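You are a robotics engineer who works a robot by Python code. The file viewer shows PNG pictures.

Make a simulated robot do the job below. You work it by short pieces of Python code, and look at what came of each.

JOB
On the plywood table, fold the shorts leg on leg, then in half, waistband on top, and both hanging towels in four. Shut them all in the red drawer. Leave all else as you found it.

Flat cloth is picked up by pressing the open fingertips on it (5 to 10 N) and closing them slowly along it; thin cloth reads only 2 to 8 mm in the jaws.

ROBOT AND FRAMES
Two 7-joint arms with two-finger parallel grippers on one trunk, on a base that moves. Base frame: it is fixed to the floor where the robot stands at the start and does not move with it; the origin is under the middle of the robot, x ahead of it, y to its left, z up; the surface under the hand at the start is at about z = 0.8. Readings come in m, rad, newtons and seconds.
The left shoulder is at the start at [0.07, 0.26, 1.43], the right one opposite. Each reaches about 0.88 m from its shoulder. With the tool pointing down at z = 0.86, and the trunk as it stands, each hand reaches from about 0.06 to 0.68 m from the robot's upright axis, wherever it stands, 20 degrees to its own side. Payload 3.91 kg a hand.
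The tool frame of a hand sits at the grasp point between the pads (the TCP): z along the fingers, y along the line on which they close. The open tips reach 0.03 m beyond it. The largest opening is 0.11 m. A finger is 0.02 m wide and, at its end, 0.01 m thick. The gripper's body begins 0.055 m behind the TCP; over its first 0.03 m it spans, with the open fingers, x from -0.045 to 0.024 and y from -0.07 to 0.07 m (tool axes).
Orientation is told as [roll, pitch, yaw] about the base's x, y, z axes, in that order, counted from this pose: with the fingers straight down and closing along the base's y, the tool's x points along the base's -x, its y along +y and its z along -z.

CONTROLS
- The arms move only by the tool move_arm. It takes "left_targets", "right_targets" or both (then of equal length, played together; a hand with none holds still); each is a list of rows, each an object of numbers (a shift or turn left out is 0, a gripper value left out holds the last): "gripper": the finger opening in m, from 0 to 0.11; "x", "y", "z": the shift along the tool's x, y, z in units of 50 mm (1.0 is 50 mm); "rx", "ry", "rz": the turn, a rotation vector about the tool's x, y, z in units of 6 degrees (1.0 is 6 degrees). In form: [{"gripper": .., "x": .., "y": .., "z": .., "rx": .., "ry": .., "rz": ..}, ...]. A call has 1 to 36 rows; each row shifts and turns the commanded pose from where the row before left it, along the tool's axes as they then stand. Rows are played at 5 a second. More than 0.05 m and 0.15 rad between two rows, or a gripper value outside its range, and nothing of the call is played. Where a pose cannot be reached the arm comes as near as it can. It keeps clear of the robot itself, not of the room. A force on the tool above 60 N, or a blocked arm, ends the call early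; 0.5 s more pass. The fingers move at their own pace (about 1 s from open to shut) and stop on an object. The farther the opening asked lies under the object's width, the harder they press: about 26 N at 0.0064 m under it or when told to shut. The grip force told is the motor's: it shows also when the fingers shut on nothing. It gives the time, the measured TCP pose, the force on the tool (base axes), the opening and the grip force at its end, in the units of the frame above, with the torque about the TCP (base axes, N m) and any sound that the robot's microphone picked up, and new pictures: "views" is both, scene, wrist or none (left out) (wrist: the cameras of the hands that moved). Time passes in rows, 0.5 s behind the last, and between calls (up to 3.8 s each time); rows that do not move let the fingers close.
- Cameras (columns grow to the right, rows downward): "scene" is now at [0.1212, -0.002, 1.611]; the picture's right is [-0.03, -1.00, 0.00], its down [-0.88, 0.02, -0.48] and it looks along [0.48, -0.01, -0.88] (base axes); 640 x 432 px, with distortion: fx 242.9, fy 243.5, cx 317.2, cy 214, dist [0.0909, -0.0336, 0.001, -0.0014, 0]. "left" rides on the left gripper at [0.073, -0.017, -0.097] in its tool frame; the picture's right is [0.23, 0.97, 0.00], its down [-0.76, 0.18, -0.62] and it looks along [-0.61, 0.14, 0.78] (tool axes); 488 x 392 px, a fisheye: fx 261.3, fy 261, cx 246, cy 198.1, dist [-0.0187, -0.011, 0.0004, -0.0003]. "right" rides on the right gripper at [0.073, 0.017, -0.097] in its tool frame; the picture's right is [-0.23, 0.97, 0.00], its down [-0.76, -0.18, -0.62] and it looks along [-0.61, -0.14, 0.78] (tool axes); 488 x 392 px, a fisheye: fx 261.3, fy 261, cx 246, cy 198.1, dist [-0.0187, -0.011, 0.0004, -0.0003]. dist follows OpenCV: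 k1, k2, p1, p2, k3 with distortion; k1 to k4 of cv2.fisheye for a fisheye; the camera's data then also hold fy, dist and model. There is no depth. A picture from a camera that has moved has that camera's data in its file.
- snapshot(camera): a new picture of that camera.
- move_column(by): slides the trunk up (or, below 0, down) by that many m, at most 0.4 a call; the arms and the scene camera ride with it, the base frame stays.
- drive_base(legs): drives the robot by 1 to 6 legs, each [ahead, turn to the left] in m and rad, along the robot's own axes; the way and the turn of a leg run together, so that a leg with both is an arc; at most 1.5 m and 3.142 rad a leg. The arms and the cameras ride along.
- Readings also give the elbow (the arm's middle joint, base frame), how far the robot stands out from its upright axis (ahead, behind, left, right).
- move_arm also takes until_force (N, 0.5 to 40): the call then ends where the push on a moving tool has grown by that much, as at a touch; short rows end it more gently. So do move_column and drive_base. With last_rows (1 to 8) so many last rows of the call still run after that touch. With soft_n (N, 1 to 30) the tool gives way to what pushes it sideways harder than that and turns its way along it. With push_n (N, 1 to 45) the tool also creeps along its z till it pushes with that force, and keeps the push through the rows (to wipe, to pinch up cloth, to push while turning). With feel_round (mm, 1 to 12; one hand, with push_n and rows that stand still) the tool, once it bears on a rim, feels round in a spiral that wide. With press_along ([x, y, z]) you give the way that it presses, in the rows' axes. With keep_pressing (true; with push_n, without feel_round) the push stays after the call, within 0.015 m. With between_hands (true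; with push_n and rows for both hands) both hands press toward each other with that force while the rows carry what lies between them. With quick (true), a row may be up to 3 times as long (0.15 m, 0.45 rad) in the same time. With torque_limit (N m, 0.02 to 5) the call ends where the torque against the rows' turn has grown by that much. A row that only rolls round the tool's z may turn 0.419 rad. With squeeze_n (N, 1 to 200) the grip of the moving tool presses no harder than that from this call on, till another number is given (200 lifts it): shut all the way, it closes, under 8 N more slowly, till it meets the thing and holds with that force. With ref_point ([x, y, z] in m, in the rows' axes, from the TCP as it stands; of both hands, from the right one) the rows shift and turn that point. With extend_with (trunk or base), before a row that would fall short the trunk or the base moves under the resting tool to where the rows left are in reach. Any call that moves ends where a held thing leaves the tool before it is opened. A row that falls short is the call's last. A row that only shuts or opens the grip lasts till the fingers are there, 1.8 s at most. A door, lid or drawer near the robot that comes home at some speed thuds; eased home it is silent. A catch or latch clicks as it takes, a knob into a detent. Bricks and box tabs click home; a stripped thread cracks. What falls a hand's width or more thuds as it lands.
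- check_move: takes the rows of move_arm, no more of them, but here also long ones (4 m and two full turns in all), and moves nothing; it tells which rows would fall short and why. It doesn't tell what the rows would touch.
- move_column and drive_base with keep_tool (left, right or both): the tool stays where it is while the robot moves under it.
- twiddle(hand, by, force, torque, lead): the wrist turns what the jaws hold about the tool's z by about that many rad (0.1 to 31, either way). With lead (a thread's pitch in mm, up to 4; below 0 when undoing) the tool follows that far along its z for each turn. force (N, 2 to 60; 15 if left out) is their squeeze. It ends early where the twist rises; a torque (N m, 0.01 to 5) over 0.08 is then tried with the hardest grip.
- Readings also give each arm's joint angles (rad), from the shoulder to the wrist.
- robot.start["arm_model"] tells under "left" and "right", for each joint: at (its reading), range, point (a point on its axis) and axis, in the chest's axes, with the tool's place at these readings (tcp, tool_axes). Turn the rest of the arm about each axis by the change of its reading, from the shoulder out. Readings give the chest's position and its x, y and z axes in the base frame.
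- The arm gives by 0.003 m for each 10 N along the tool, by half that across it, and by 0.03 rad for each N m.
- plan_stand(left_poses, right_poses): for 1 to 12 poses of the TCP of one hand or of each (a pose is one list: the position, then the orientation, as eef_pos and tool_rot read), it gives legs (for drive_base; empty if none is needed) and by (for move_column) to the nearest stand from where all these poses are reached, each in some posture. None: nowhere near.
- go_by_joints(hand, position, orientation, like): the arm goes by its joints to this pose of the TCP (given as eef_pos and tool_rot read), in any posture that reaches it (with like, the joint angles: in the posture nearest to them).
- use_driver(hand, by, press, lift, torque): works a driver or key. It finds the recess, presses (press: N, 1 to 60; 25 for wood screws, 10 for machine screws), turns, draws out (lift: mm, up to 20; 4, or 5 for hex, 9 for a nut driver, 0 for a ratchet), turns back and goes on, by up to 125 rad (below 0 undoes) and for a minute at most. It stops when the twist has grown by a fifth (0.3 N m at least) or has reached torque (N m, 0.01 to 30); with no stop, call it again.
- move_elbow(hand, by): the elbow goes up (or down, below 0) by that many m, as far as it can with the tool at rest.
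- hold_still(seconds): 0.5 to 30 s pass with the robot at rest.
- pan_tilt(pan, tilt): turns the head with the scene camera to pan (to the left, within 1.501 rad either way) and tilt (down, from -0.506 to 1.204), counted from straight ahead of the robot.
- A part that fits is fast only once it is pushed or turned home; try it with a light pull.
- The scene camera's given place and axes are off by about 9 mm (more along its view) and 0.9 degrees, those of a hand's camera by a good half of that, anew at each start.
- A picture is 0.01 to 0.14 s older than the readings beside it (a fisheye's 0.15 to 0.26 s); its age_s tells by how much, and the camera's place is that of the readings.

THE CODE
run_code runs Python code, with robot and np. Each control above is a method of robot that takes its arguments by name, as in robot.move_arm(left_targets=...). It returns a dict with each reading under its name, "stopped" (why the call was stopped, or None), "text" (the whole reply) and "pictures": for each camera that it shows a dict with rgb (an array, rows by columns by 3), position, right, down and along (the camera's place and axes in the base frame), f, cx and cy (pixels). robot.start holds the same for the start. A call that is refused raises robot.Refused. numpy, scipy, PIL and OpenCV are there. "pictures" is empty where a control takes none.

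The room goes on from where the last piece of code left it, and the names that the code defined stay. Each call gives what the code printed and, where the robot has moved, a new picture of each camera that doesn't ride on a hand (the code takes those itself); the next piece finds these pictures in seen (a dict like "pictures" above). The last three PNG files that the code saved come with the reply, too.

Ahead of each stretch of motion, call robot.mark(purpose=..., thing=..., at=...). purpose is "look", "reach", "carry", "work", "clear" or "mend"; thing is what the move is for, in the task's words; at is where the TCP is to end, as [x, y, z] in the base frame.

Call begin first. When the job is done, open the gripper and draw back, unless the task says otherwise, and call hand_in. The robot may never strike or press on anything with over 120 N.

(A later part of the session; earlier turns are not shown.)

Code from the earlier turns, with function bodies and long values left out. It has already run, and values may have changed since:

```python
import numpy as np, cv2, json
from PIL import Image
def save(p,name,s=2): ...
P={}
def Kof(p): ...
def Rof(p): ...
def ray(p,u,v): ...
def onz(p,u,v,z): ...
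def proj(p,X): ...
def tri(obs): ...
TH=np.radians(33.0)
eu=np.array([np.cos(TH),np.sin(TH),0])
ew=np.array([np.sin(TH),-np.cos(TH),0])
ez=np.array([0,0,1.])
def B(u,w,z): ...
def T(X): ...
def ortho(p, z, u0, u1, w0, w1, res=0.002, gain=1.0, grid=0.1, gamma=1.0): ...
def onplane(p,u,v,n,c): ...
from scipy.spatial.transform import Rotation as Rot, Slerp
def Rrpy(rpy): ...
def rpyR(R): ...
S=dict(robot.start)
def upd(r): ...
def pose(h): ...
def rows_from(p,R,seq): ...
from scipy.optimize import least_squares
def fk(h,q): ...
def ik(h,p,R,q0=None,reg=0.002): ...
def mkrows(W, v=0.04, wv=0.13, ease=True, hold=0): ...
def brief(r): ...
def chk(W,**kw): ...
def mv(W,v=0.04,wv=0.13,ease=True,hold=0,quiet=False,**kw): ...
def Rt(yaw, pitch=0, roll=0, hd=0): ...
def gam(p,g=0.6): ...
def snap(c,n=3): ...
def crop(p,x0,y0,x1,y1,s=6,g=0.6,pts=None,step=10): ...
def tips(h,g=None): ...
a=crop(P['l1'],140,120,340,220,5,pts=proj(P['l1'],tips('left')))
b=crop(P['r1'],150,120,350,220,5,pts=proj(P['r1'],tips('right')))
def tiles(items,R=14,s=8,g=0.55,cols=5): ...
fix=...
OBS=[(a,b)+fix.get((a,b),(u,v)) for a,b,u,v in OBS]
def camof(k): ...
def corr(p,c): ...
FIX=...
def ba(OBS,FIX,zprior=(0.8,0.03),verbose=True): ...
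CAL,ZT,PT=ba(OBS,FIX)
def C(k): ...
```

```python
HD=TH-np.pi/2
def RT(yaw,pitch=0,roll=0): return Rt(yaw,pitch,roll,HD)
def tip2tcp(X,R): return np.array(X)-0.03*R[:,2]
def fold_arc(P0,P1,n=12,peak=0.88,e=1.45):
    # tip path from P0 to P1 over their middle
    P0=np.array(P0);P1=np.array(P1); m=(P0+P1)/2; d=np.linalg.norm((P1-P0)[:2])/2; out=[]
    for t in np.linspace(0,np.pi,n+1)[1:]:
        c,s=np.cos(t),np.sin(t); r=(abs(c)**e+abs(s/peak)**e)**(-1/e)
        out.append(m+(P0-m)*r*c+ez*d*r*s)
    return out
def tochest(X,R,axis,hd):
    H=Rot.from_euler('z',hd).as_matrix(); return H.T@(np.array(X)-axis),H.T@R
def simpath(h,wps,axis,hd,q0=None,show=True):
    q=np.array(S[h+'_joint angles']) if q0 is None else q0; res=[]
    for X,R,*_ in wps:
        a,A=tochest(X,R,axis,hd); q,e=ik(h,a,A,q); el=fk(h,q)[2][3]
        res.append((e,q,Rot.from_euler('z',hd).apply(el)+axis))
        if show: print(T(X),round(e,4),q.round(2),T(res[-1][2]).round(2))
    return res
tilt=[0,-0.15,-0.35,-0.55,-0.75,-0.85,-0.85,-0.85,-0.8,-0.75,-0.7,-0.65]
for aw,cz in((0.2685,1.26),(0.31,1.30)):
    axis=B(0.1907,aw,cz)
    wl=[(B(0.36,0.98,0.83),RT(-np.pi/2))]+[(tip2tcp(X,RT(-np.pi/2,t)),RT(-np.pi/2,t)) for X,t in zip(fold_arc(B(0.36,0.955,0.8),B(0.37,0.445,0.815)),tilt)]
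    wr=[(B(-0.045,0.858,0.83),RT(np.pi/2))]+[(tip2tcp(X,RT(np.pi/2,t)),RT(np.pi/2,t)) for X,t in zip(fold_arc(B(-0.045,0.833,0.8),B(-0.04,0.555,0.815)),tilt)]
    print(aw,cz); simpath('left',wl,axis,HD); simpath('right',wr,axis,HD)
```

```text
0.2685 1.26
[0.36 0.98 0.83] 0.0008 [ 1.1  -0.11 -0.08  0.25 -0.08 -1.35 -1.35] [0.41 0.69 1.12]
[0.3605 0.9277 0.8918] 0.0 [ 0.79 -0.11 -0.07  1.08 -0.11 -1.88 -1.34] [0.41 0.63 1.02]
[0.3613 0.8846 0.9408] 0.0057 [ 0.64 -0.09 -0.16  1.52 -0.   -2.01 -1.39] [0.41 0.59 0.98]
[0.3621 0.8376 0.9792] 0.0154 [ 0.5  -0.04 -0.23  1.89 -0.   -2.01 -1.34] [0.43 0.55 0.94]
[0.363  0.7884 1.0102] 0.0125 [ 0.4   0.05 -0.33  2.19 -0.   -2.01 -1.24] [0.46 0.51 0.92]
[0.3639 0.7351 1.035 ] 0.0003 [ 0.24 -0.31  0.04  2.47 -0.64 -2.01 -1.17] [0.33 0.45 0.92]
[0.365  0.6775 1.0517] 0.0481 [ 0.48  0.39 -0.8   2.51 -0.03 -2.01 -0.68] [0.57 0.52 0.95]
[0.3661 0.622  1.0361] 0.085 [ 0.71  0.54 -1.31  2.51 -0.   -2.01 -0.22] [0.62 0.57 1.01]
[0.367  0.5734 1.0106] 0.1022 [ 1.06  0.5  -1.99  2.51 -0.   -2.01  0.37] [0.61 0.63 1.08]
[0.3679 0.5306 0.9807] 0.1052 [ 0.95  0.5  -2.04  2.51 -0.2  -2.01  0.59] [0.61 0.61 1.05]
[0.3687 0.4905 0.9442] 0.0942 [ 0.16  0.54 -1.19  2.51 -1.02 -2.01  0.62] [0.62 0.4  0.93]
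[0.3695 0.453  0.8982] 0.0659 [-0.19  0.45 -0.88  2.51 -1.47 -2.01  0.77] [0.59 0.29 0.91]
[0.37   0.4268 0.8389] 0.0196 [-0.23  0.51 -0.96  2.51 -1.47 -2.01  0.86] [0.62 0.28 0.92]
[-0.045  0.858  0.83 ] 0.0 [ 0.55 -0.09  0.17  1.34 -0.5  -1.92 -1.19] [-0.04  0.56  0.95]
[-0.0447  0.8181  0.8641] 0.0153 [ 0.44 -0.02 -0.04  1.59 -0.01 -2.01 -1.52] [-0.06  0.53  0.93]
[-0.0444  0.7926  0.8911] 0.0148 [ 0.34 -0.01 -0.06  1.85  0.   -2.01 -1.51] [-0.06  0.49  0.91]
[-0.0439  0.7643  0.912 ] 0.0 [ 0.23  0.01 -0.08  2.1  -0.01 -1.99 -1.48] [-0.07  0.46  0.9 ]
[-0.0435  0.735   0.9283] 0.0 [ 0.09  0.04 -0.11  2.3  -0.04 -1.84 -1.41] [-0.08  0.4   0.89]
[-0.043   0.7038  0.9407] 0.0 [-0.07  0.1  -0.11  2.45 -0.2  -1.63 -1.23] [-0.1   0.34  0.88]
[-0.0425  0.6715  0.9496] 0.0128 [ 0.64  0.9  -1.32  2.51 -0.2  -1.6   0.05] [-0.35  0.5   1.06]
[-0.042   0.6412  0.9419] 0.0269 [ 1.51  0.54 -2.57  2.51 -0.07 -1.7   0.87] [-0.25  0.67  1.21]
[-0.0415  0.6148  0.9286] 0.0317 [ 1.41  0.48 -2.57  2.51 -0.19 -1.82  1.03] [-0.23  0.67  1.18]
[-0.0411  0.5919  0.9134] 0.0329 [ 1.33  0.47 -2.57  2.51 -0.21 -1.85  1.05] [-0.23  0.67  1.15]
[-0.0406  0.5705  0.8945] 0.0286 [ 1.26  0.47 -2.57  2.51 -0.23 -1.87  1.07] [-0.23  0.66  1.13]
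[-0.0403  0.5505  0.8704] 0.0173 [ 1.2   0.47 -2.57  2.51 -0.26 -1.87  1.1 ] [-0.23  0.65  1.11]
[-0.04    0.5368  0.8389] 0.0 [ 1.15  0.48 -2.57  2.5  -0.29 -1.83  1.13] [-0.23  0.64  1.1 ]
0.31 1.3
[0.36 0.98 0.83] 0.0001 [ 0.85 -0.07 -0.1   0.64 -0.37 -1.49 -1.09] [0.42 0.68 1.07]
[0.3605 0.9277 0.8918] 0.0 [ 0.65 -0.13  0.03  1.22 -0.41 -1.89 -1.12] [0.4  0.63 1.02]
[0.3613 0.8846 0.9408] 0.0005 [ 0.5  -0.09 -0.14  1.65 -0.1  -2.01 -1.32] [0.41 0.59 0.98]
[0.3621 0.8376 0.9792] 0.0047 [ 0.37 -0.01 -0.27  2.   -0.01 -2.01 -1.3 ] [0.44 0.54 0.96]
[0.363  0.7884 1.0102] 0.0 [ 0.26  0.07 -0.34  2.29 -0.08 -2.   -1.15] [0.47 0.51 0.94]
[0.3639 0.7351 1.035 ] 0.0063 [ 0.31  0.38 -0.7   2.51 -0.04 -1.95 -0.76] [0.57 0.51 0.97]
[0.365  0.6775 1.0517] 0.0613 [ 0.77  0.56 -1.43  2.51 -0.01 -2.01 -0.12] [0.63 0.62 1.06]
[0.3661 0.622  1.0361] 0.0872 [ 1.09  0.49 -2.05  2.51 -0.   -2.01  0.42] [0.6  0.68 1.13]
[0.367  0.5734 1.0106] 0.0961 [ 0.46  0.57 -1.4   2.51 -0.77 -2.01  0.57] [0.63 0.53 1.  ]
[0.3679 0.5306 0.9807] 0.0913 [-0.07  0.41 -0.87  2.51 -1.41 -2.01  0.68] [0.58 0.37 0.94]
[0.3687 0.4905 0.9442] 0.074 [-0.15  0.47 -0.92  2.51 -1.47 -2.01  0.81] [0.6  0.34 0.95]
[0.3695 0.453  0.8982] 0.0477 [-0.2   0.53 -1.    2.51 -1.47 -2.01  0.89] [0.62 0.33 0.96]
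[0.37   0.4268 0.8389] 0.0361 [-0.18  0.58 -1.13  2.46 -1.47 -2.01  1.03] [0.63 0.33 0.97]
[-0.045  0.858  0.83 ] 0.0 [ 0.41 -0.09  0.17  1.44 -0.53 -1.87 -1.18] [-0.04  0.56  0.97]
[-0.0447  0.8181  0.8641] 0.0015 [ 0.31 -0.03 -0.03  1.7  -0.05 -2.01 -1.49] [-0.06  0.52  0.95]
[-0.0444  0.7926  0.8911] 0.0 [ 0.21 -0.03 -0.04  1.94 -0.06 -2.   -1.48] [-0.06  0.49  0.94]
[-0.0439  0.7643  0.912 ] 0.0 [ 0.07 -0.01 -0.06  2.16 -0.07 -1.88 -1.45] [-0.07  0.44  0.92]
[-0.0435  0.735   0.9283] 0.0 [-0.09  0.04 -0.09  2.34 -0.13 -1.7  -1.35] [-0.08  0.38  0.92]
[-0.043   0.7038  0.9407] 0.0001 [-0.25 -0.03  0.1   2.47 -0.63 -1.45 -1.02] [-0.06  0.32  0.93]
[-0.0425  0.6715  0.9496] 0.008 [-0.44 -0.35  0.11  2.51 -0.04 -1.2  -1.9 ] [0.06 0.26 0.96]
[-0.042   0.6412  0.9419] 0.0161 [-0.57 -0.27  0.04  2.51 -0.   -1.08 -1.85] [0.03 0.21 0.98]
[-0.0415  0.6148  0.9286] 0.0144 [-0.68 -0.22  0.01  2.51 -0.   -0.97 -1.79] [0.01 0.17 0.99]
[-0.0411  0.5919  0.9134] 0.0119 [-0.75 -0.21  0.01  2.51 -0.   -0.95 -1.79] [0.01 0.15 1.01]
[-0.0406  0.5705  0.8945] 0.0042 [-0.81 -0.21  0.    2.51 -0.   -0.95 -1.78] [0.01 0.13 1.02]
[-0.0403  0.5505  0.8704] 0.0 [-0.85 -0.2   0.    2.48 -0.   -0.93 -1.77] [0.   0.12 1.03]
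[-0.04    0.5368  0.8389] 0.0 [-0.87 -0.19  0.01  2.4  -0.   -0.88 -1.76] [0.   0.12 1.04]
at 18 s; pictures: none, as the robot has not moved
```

```python
robot.mark(purpose="reach",thing="shorts",at=B(0.36,0.98,0.83).tolist())
r=upd(robot.drive_base(legs=[[0.055,0]])); print(r['stopped'])
r=upd(robot.move_column(by=-0.10)); brief(r)
W={'left':[(B(0.362,0.98,0.858),RT(-np.pi/2),0.05)],'right':[(B(-0.048,0.858,0.858),RT(np.pi/2),0.05)]}
if chk(W):
    r=mv(W)
    P['l2']=snap('left');P['r2']=snap('right')
    a=crop(C('l2'),100,20,420,260,3,pts=proj(C('l2'),tips('left')-ez*0.027),step=20); b=crop(C('r2'),100,20,420,260,3,pts=proj(C('r2'),tips('right')-ez*0.027),step=20)
    Image.fromarray(a).save('a.png');Image.fromarray(b).save('b.png')
```

```text
None
stopped: None
left T [0.3898 0.8425 0.8813] rpy [0.4, -0.002, -2.564] F [0.1, 0.0, 2.0] open 0.0595 grip 0.0 elbowT [0.4447 0.4903 0.964 ] q [0.178, -0.014, -0.023, 1.817, -0.667, -1.602, -0.881]
right T [-0.0404  0.8419  0.8816] rpy [-0.401, -0.004, 0.571] F [0.3, -0.2, -0.1] open 0.0598 grip 0.1 elbowT [-0.0594  0.4825  0.962 ] q [0.159, -0.035, 0.077, 1.834, -0.588, -1.595, -1.061]
base [0.3349, -0.1687, -1.0] chest [0.1906 0.3221 1.3302] t 21.1
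5 rows: every row is in reach
stopped: None
left T [0.3619 0.9799 0.8574] rpy [0.0, 0.0, -2.566] F [-0.1, 0.2, -0.4] open 0.0497 grip 0.1 elbowT [0.4263 0.6858 1.091 ] q [0.805, -0.056, -0.082, 0.726, -0.49, -1.527, -0.981]
right T [-0.0484  0.8577  0.8578] rpy [0.004, -0.004, 0.576] F [-0.3, 0.2, 0.1] open 0.0497 grip 0.1 elbowT [-0.0368  0.5616  0.992 ] q [0.384, -0.103, 0.197, 1.478, -0.55, -1.888, -1.19]
base [0.3348, -0.1687, -1.0] chest [0.1906 0.322  1.3303] t 22.6
  + left joints allow a turn about the tool's z of : [2.618, -5.411]
  + right joints allow a turn about the tool's z of : [0.698, -2.269]
at 23 s; pictures: scene, a.png, b.png
```

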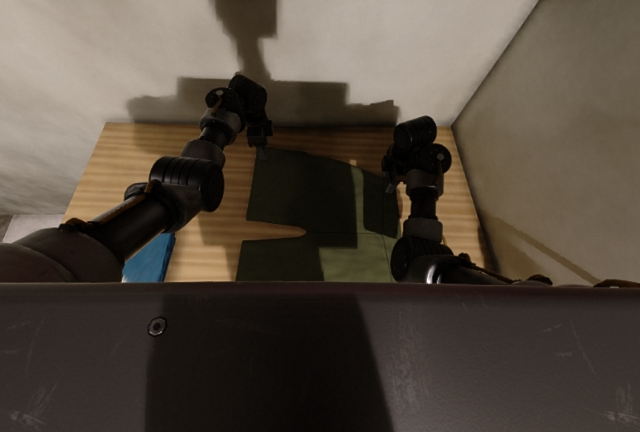

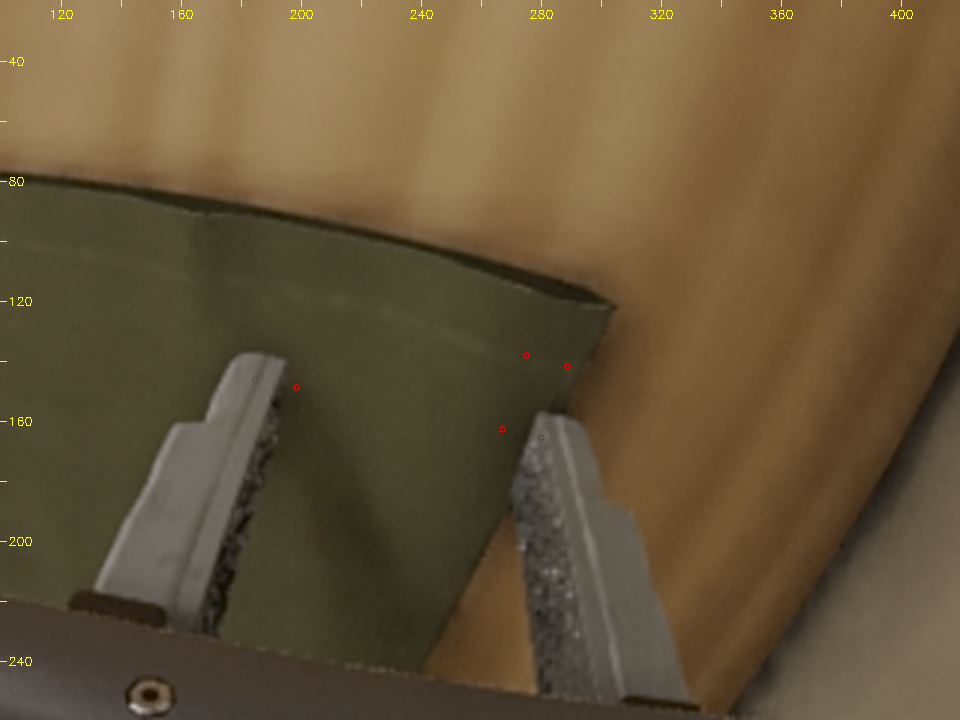

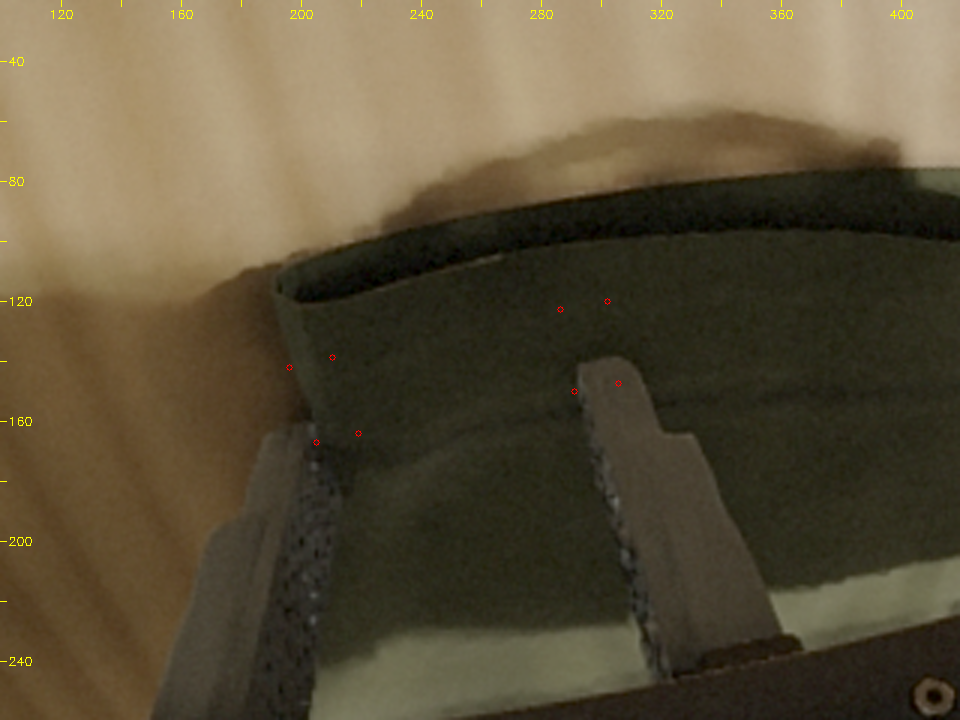

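```python
W={'left':[(B(0.362,0.978,0.840),RT(-np.pi/2),0.05)],'right':[(B(-0.048,0.854,0.840),RT(np.pi/2),0.05)]}
r=mv(W,quiet=True,until_force=6); print(r['stopped'],S['left_wrist_force'],S['right_wrist_force'])
r=upd(robot.move_arm(left_targets=[{}]*6,right_targets=[{}]*6,push_n=7)); brief(r)
```

```text
None [-0.1, 0.0, 0.1] [0.1, 0.1, 0.2]
stopped: None
left T [0.3627 0.9781 0.8325] rpy [0.002, 0.0, -2.566] F [-0.7, 0.5, 6.7] open 0.0497 grip 0.1 elbowT [0.428  0.6905 1.096 ] q [0.822, -0.047, -0.134, 0.613, -0.443, -1.419, -1.004]
right T [-0.0477  0.8543  0.8334] rpy [-0.004, 0.005, 0.576] F [0.2, -0.2, 6.4] open 0.0499 grip 0.0 elbowT [-0.0485  0.5539  0.988 ] q [0.361, -0.07, 0.148, 1.426, -0.548, -1.806, -1.152]
base [0.3348, -0.1687, -1.0] chest [0.1907 0.3206 1.3304] t 25.1
  + left_mean force : [-0.31, 0.21, 3.0]
  + right_mean force : [0.06, 0.05, 3.14]
  + left joints allow a turn about the tool's z of : [2.443, -5.236]
  + right joints allow a turn about the tool's z of : [0.873, -2.443]
at 25 s; pictures: scene
```

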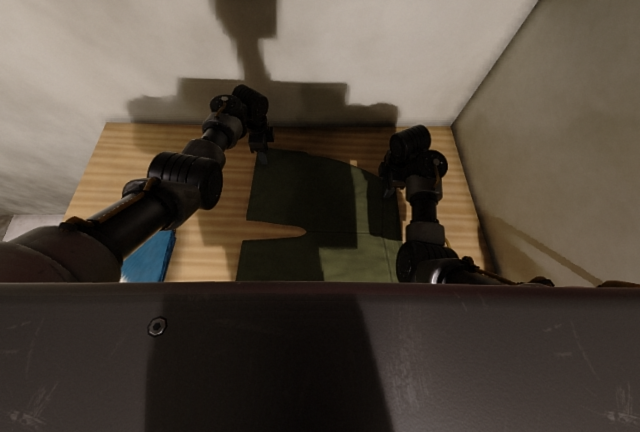

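```python
def pinch_rows(h,g0,shift,n=7,tail=3,gl=0.014):
    # shift: base-frame vector the tool travels while the jaws close
    p,R=pose(h); gs=list(np.linspace(g0,gl,n)[1:])+[0.0]; rows=[]; prev=g0
    for g in gs:
        d=R.T@(np.array(shift)*(prev-g)/g0)/0.05; prev=g
        rows.append(dict(gripper=float(g),x=float(d[0]),y=float(d[1]),z=0.0))
    return rows+[dict(gripper=0.0)]*tail
robot.mark(purpose="work",thing="shorts",at=B(0.362,0.955,0.833).tolist())
r=upd(robot.move_arm(left_targets=pinch_rows('left',0.05,-ew*0.02),right_targets=pinch_rows('right',0.05,-ew*0.02),push_n=7)); brief(r)
def wr(kl=None,kr=None,g=0.6,name='a.png'):
    ims=[]
    for h,k in(('left',kl),('right',kr)):
        if k: P[k]=snap(h,2); ims.append(cv2.resize(gam(P[k],g)['rgb'],None,fx=1.6,fy=1.6,interpolation=cv2.INTER_CUBIC))
    Image.fromarray(np.hstack(ims)).save(name)
wr('l3','r3')
```

```text
stopped: None
left T [0.3621 0.9594 0.8326] rpy [0.002, -0.004, -2.567] F [-0.2, -1.8, 7.0] open 0.0099 grip 24.5 elbowT [0.4296 0.6677 1.069 ] q [0.73, -0.047, -0.093, 0.789, -0.511, -1.511, -0.962]
right T [-0.0469  0.8356  0.8343] rpy [-0.005, 0.002, 0.578] F [3.2, -0.2, 5.8] open 0.0068 grip 16.2 elbowT [-0.0407  0.5364  0.98  ] q [0.311, -0.093, 0.175, 1.51, -0.562, -1.836, -1.169]
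base [0.3349, -0.1687, -1.0] chest [0.1909 0.3211 1.3303] t 27.3
  + left_mean force : [-0.39, -1.79, 6.77]
  + right_mean force : [3.32, -0.61, 7.67]
  + left joints allow a turn about the tool's z of : [2.793, -5.585]
  + right joints allow a turn about the tool's z of : [0.698, -2.269]
at 27 s; pictures: scene, a.png
```

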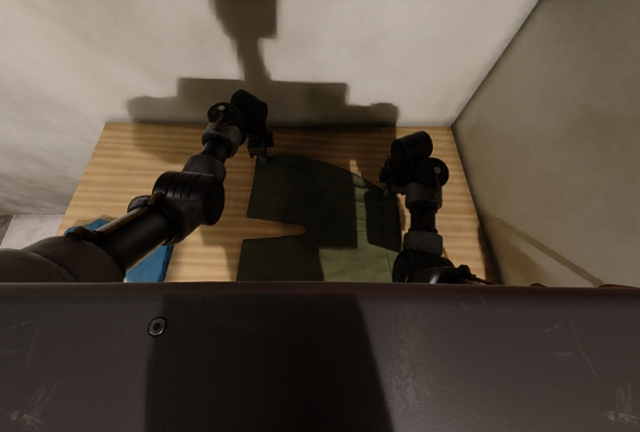

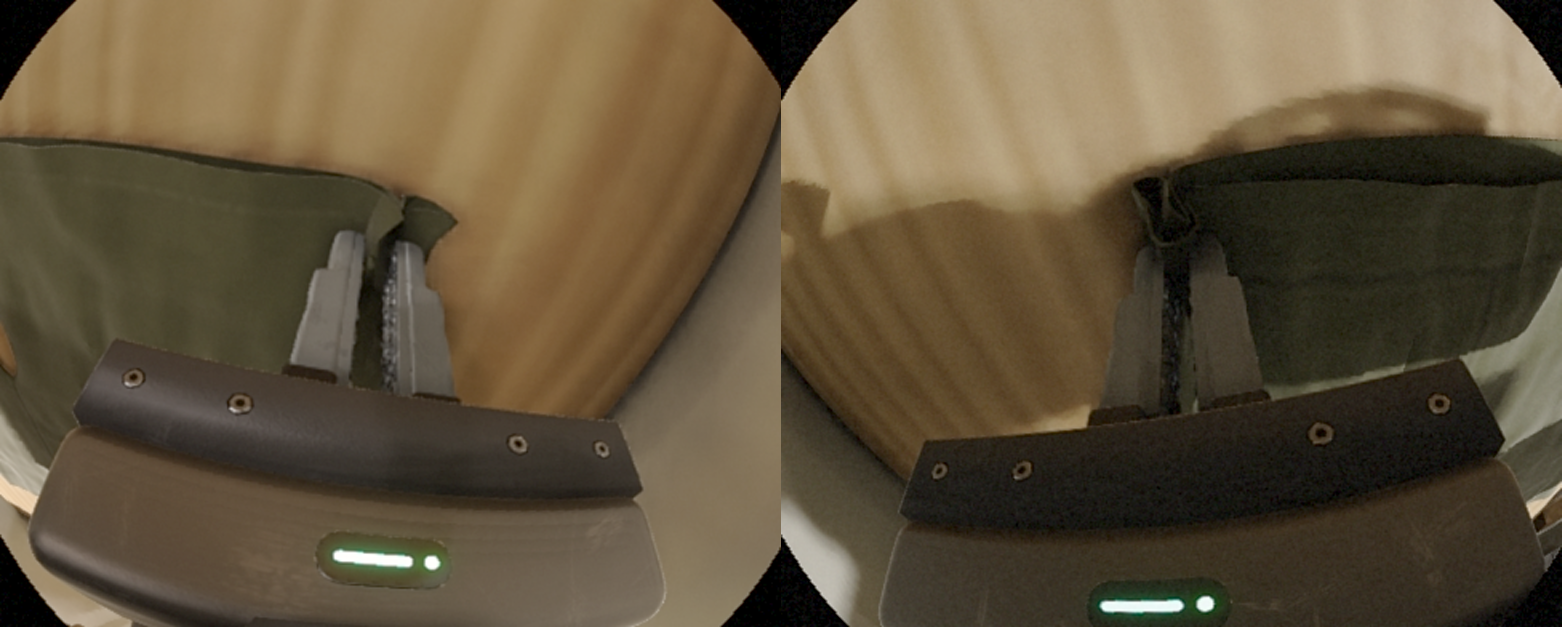

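```python
tilt=[-0.03,-0.2,-0.42,-0.6,-0.72,-0.78,-0.78,-0.76,-0.72,-0.68,-0.62,-0.6]
wl=[(tip2tcp(X,RT(-np.pi/2,t)),RT(-np.pi/2,t),None) for X,t in zip(fold_arc(B(0.362,0.959,0.803),B(0.371,0.443,0.822),peak=0.85),tilt)]
wrr=[(tip2tcp(X,RT(np.pi/2,t)),RT(np.pi/2,t),None) for X,t in zip(fold_arc(B(-0.047,0.836,0.803),B(-0.042,0.552,0.822),peak=0.88),tilt)]
W={'left':wl[:4],'right':wrr[:4]}
if chk(W,v=0.03):
    robot.mark(purpose="work",thing="shorts",at=wl[3][0].tolist())
    r=mv(W,v=0.03); wr('l4','r4')
```

```text
10 rows: every row is in reach
stopped: None
left T [0.3634 0.7859 1.0068] rpy [0.592, 0.005, -2.567] F [0.1, 0.6, 2.0] open 0.0091 grip 22.6 elbowT [0.4742 0.4761 0.96  ] q [0.143, 0.089, -0.321, 2.304, -0.234, -1.859, -1.023]
right T [-0.0459  0.7335  0.9304] rpy [-0.593, 0.0, 0.571] F [0.9, 1.3, -0.9] open 0.0055 grip 26.1 elbowT [-0.0237  0.3578  0.954 ] q [-0.171, -0.136, 0.169, 2.32, -0.599, -1.538, -1.183]
base [0.3349, -0.1687, -1.0] chest [0.1908 0.3226 1.3297] t 30.4
  + left joints allow a turn about the tool's z of : [1.92, -0.349]
  + right joints allow a turn about the tool's z of : [4.189, -1.745]
at 31 s; pictures: scene, a.png
```

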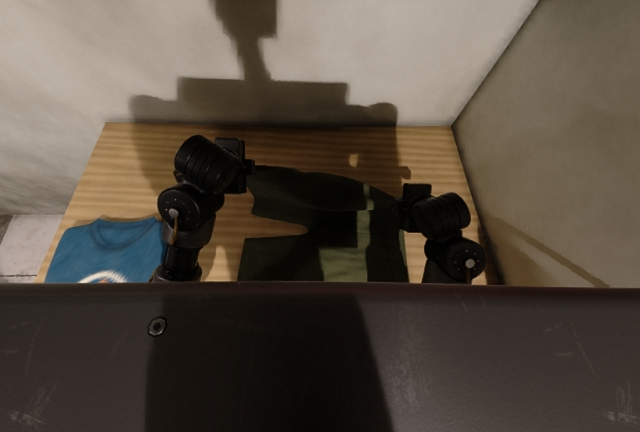

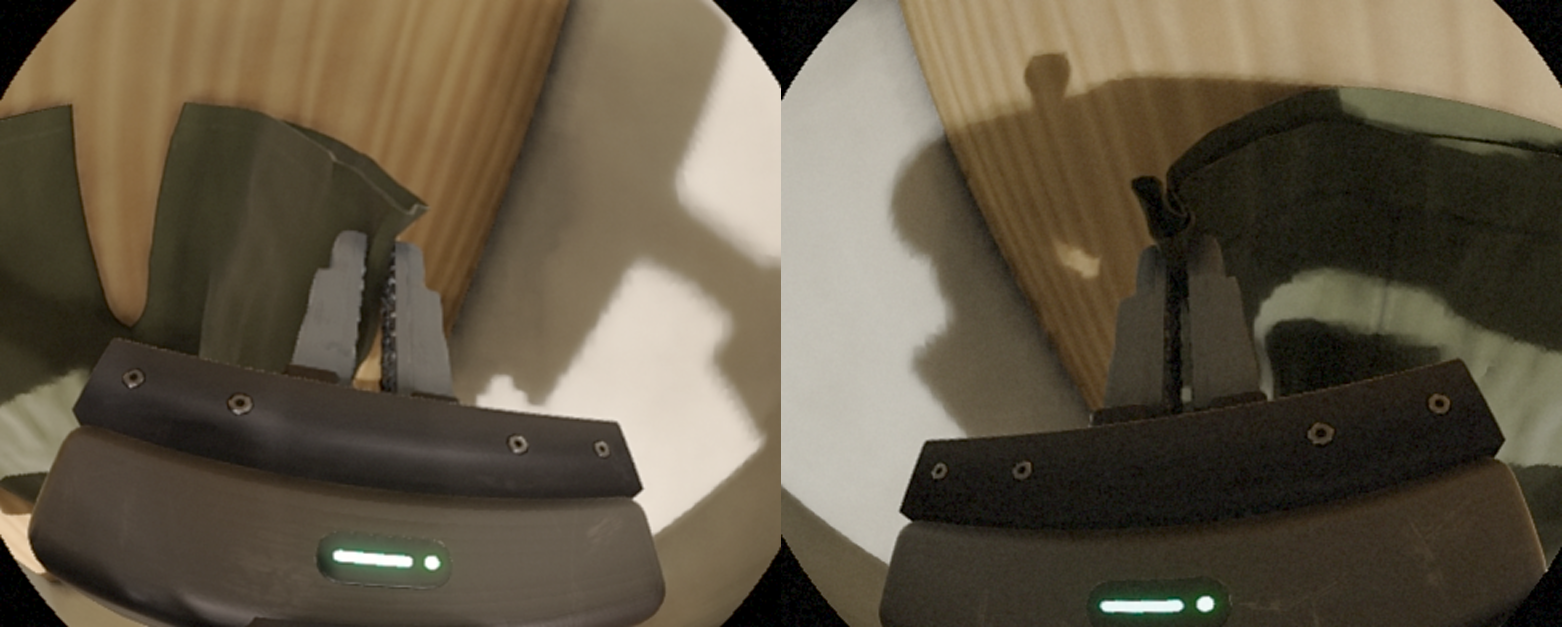

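```python
robot.mark(purpose="work",thing="shorts",at=wl[-1][0].tolist())
r=upd(robot.drive_base(legs=[[-0.22,0]],keep_tool='both')); brief(r)
W={'left':wl[4:],'right':wrr[4:]}
chk(W,v=0.03)
P['s7']=snap('scene')
Image.fromarray(ortho(C('s7'),0.803,-0.2,0.6,0.25,1.15,0.001,gamma=0.55,grid=0.05)).save('a.png')
```

```text
stopped: None
left T [0.3604 0.7942 1.0067] rpy [0.599, 0.005, -2.574] F [-0.1, 0.4, 2.4] open 0.0091 grip 22.7 elbowT [0.4477 0.4195 1.034 ] q [0.599, 0.014, -0.23, 1.534, -0.215, -1.529, -1.131]
right T [-0.0489  0.7398  0.9297] rpy [-0.599, 0.0, 0.565] F [0.9, 0.5, -1.2] open 0.0055 grip 25.5 elbowT [-0.112   0.3506  0.995 ] q [0.396, 0.119, -0.099, 1.623, -0.527, -1.384, -0.925]
base [0.2208, 0.0103, -1.004] chest [0.1914 0.11   1.3297] t 36.2
17 rows: every row is in reach
at 36 s; pictures: scene, a.png
```

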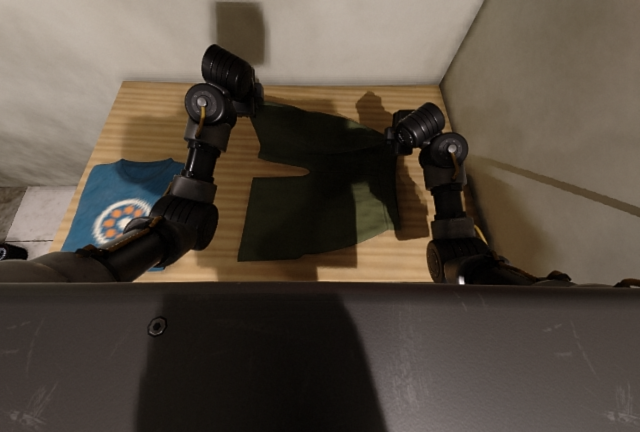

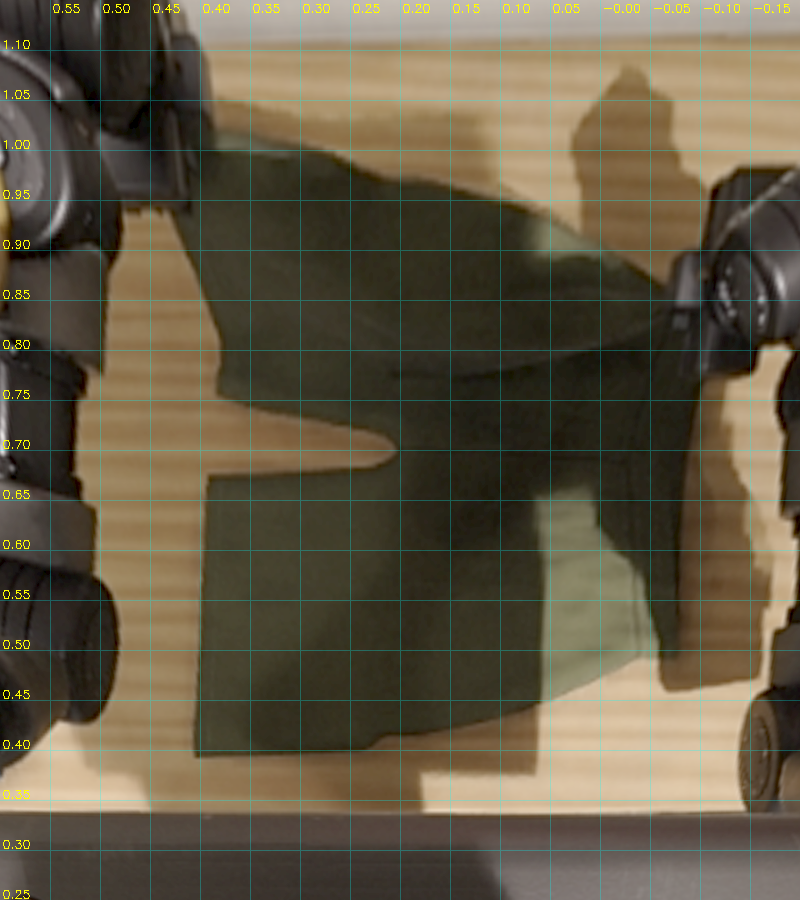

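```python
dd=B(-0.003,0.007,0)
W={'left':[(a+dd,b,c) for a,b,c in wl[4:]],'right':[(a+dd,b,c) for a,b,c in wrr[4:]]}
r=mv(W,v=0.03); wr('l5','r5',name='b.png')
P['s8']=snap('scene')
Image.fromarray(ortho(C('s8'),0.806,-0.2,0.6,0.25,1.15,0.001,gamma=0.55,grid=0.05)).save('a.png')
```

```text
stopped: None
left T [0.3676 0.432  0.8471] rpy [0.599, 0.0, -2.566] F [-0.9, -0.8, 2.7] open 0.0091 grip 23.2 elbowT [0.6339 0.3055 1.022 ] q [0.346, 0.581, -1.192, 2.206, -1.271, -1.607, 0.962]
right T [-0.0451  0.5415  0.8469] rpy [-0.599, -0.002, 0.578] F [1.0, 1.2, -0.6] open 0.0055 grip 26.5 elbowT [-0.2489  0.1997  0.996 ] q [-0.007, 0.541, -0.614, 2.044, -0.07, -1.25, -0.716]
base [0.2208, 0.0103, -1.004] chest [0.1913 0.1092 1.33  ] t 40.4
  + left joints allow a turn about the tool's z of : [4.014, -2.094]
  + right joints allow a turn about the tool's z of : [2.094, -4.189]
at 42 s; pictures: scene, b.png, a.png
```

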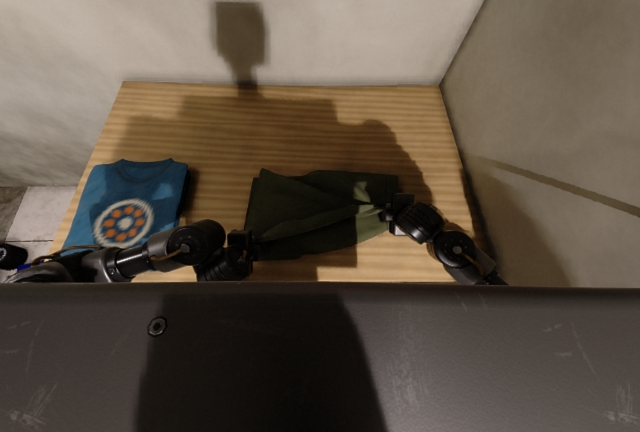

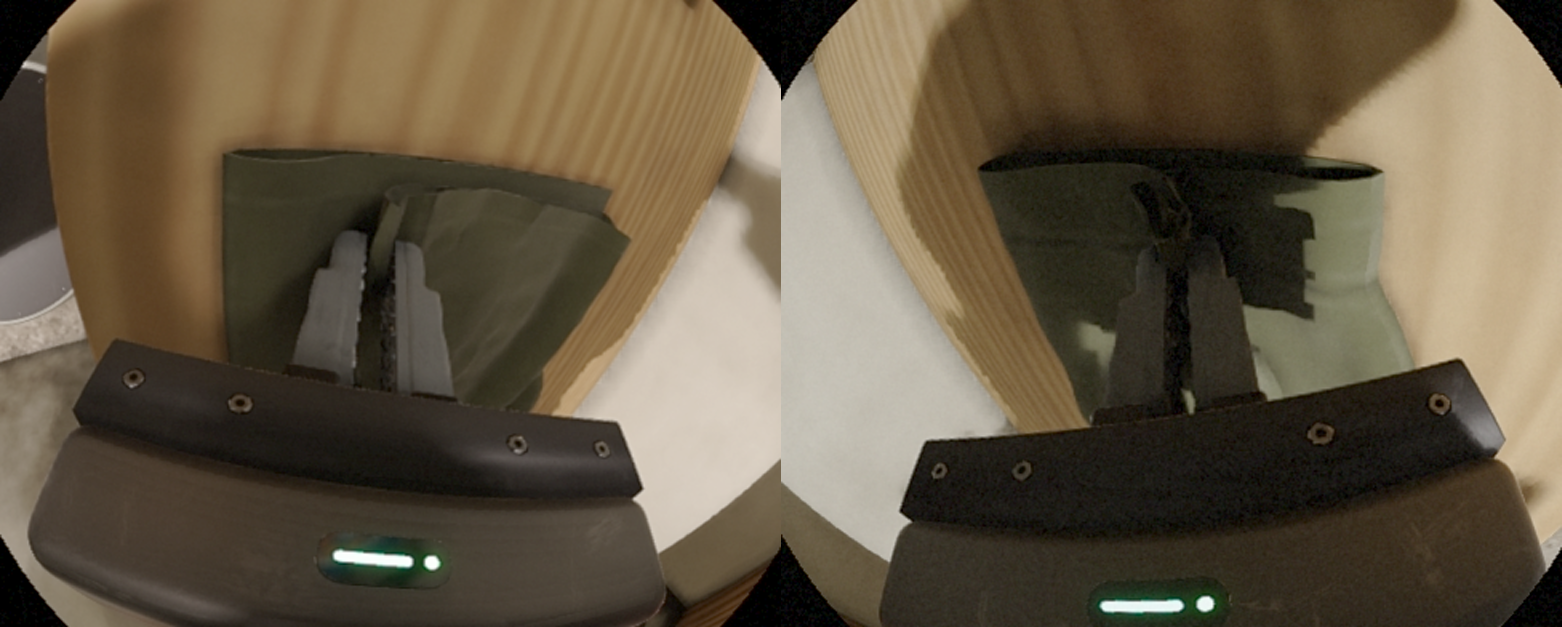

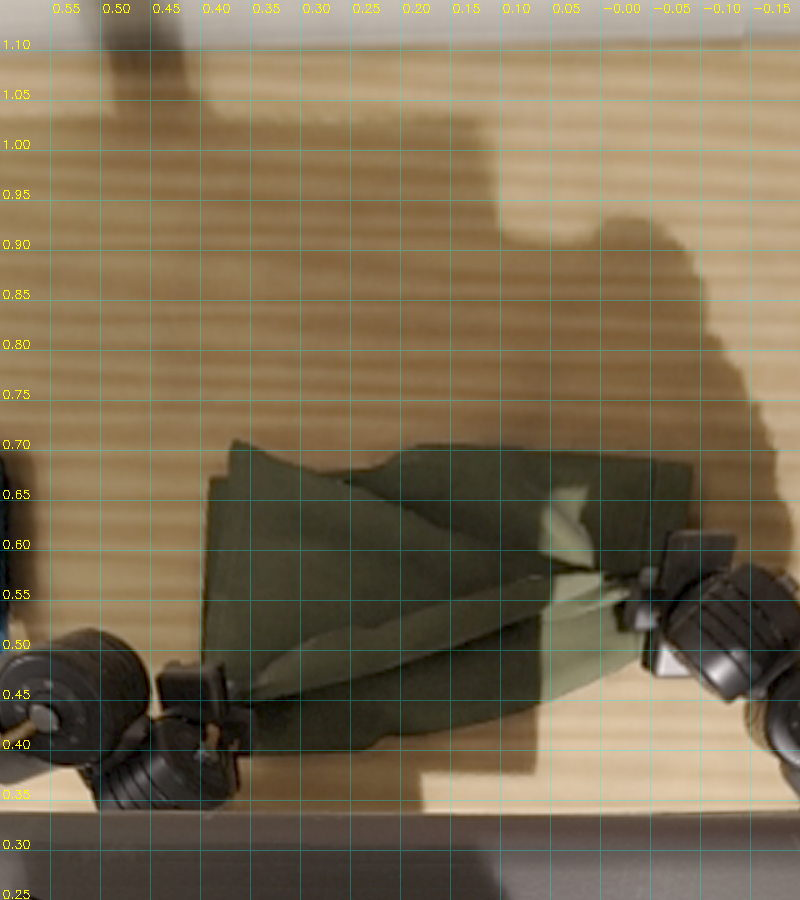

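```python
# wall plane: through back right corner, square to the table
a=np.radians(0.9); nw=eu*np.cos(a)-ew*np.sin(a); cw=PT['br']@nw
m=onplane(C('s4'),398,351,nw,cw); print('mount',T(m))
for so in (0.05,0.06,0.07,0.08):
    print(so,T(onplane(C('s4'),384,361,nw,cw+so)),T(onplane(C('s4'),400,388,nw,cw+so)),T(onplane(C('s5'),497,353,nw,cw+so)),T(onplane(C('s5'),444,428,nw,cw+so+0.01)))
Image.fromarray(crop(P['s8'],220,150,440,280,5)).save('a.png')
for h in('left','right'):
    print(h,T(Rot.from_euler('z',HD).apply(fk(h,S[h+'_joint angles'])[2])+np.array(S['chest position'])))
Image.fromarray(np.vstack([crop(P['l5'],120,70,420,230,4,step=20),crop(P['r5'],100,70,400,230,4,g=0.5,step=20)])).save('b.png')
```

```text
mount [-0.3295  0.3339  1.1972]
0.05 [-0.2797  0.3245  1.2137] [-0.2803  0.2828  1.1974] [-0.2852 -0.0259  1.1971] [-0.2744  0.0257  0.9383]
0.06 [-0.2698  0.317   1.2304] [-0.2704  0.2769  1.2147] [-0.275  -0.0162  1.21  ] [-0.2642  0.0342  0.9589]
0.07 [-0.2599  0.3095  1.247 ] [-0.2605  0.2709  1.2319] [-0.2649 -0.0065  1.2229] [-0.2541  0.0427  0.9796]
0.08 [-0.25    0.302   1.2636] [-0.2506  0.265   1.2492] [-0.2547  0.0031  1.2359] [-0.244   0.0512  1.0002]
left [[0.3791 0.179  1.3301]
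 [0.4515 0.179  1.3301]
 [0.5138 0.2113 1.2408]
 [0.6351 0.3025 1.0216]
 [0.4139 0.3774 1.0375]
 [0.3692 0.3236 1.0042]
 [0.3693 0.3545 0.9588]]
right [[ 0.0036  0.179   1.3301]
 [-0.0688  0.179   1.3301]
 [-0.1273  0.1784  1.2328]
 [-0.2484  0.202   0.9964]
 [-0.0992  0.3825  0.9967]
 [-0.0432  0.4357  1.0038]
 [-0.0428  0.4666  0.9583]]
at 42 s; pictures: a.png, b.png
```

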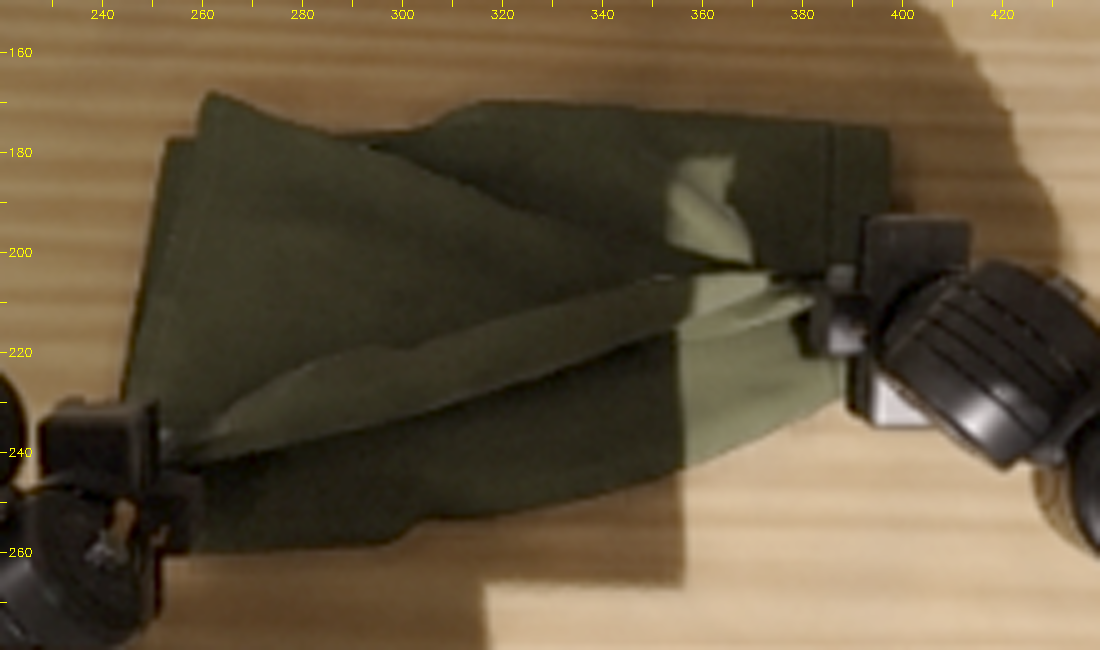

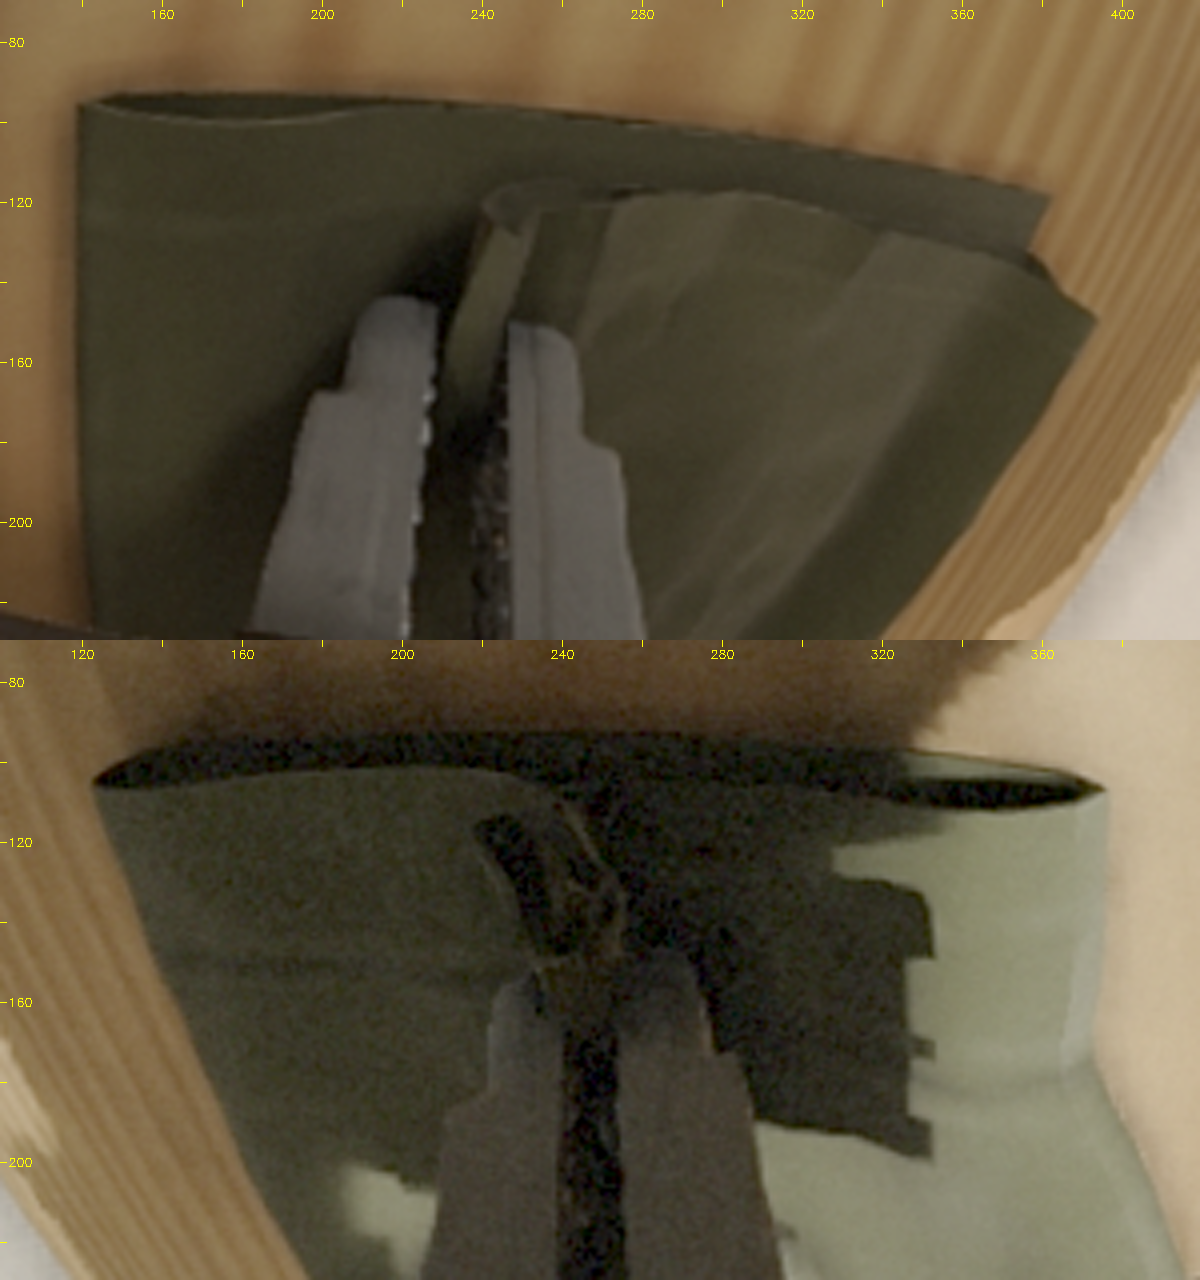

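```python
robot.mark(purpose="mend",thing="shorts",at=S['right_eef_pos'])
r=upd(robot.move_elbow(hand='right',by=-0.035)); print(r['stopped'],T(S['right_elbow']))
robot.mark(purpose="work",thing="shorts",at=B(0.372,0.40,0.845).tolist())
W={'left':[(B(0.372,0.398,0.845),RT(-np.pi/2,-0.6),None)],'right':[(B(-0.042,0.533,0.845),RT(np.pi/2,-0.6),None)]}
if chk(W,v=0.012):
    r=mv(W,v=0.012); wr('l5','r5',name='b.png')
    P['s8']=snap('scene')
    Image.fromarray(ortho(C('s8'),0.806,-0.2,0.6,0.25,0.85,0.0008,gamma=0.55,grid=0.05)).save('a.png')
```

```text
None [-0.1745  0.1549  0.965 ]
4 rows: every row is in reach
stopped: None
left T [0.3712 0.3977 0.8455] rpy [0.599, -0.004, -2.567] F [-1.9, -3.1, 2.3] open 0.0091 grip 22.6 elbowT [0.641  0.2982 1.023 ] q [0.337, 0.607, -1.306, 2.257, -1.222, -1.682, 1.007]
right T [-0.041   0.5327  0.8456] rpy [-0.599, -0.004, 0.572] F [2.0, 2.8, -0.3] open 0.0055 grip 25.7 elbowT [-0.1876  0.1548  0.97  ] q [-0.138, 0.356, -0.475, 2.059, 0.236, -1.248, -1.215]
base [0.2208, 0.0102, -1.004] chest [0.1914 0.1096 1.3296] t 44.2
  + left joints allow a turn about the tool's z of : [4.014, -1.92]
  + right joints allow a turn about the tool's z of : [1.396, -4.189]
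at 45 s; pictures: scene, b.png, a.png
```

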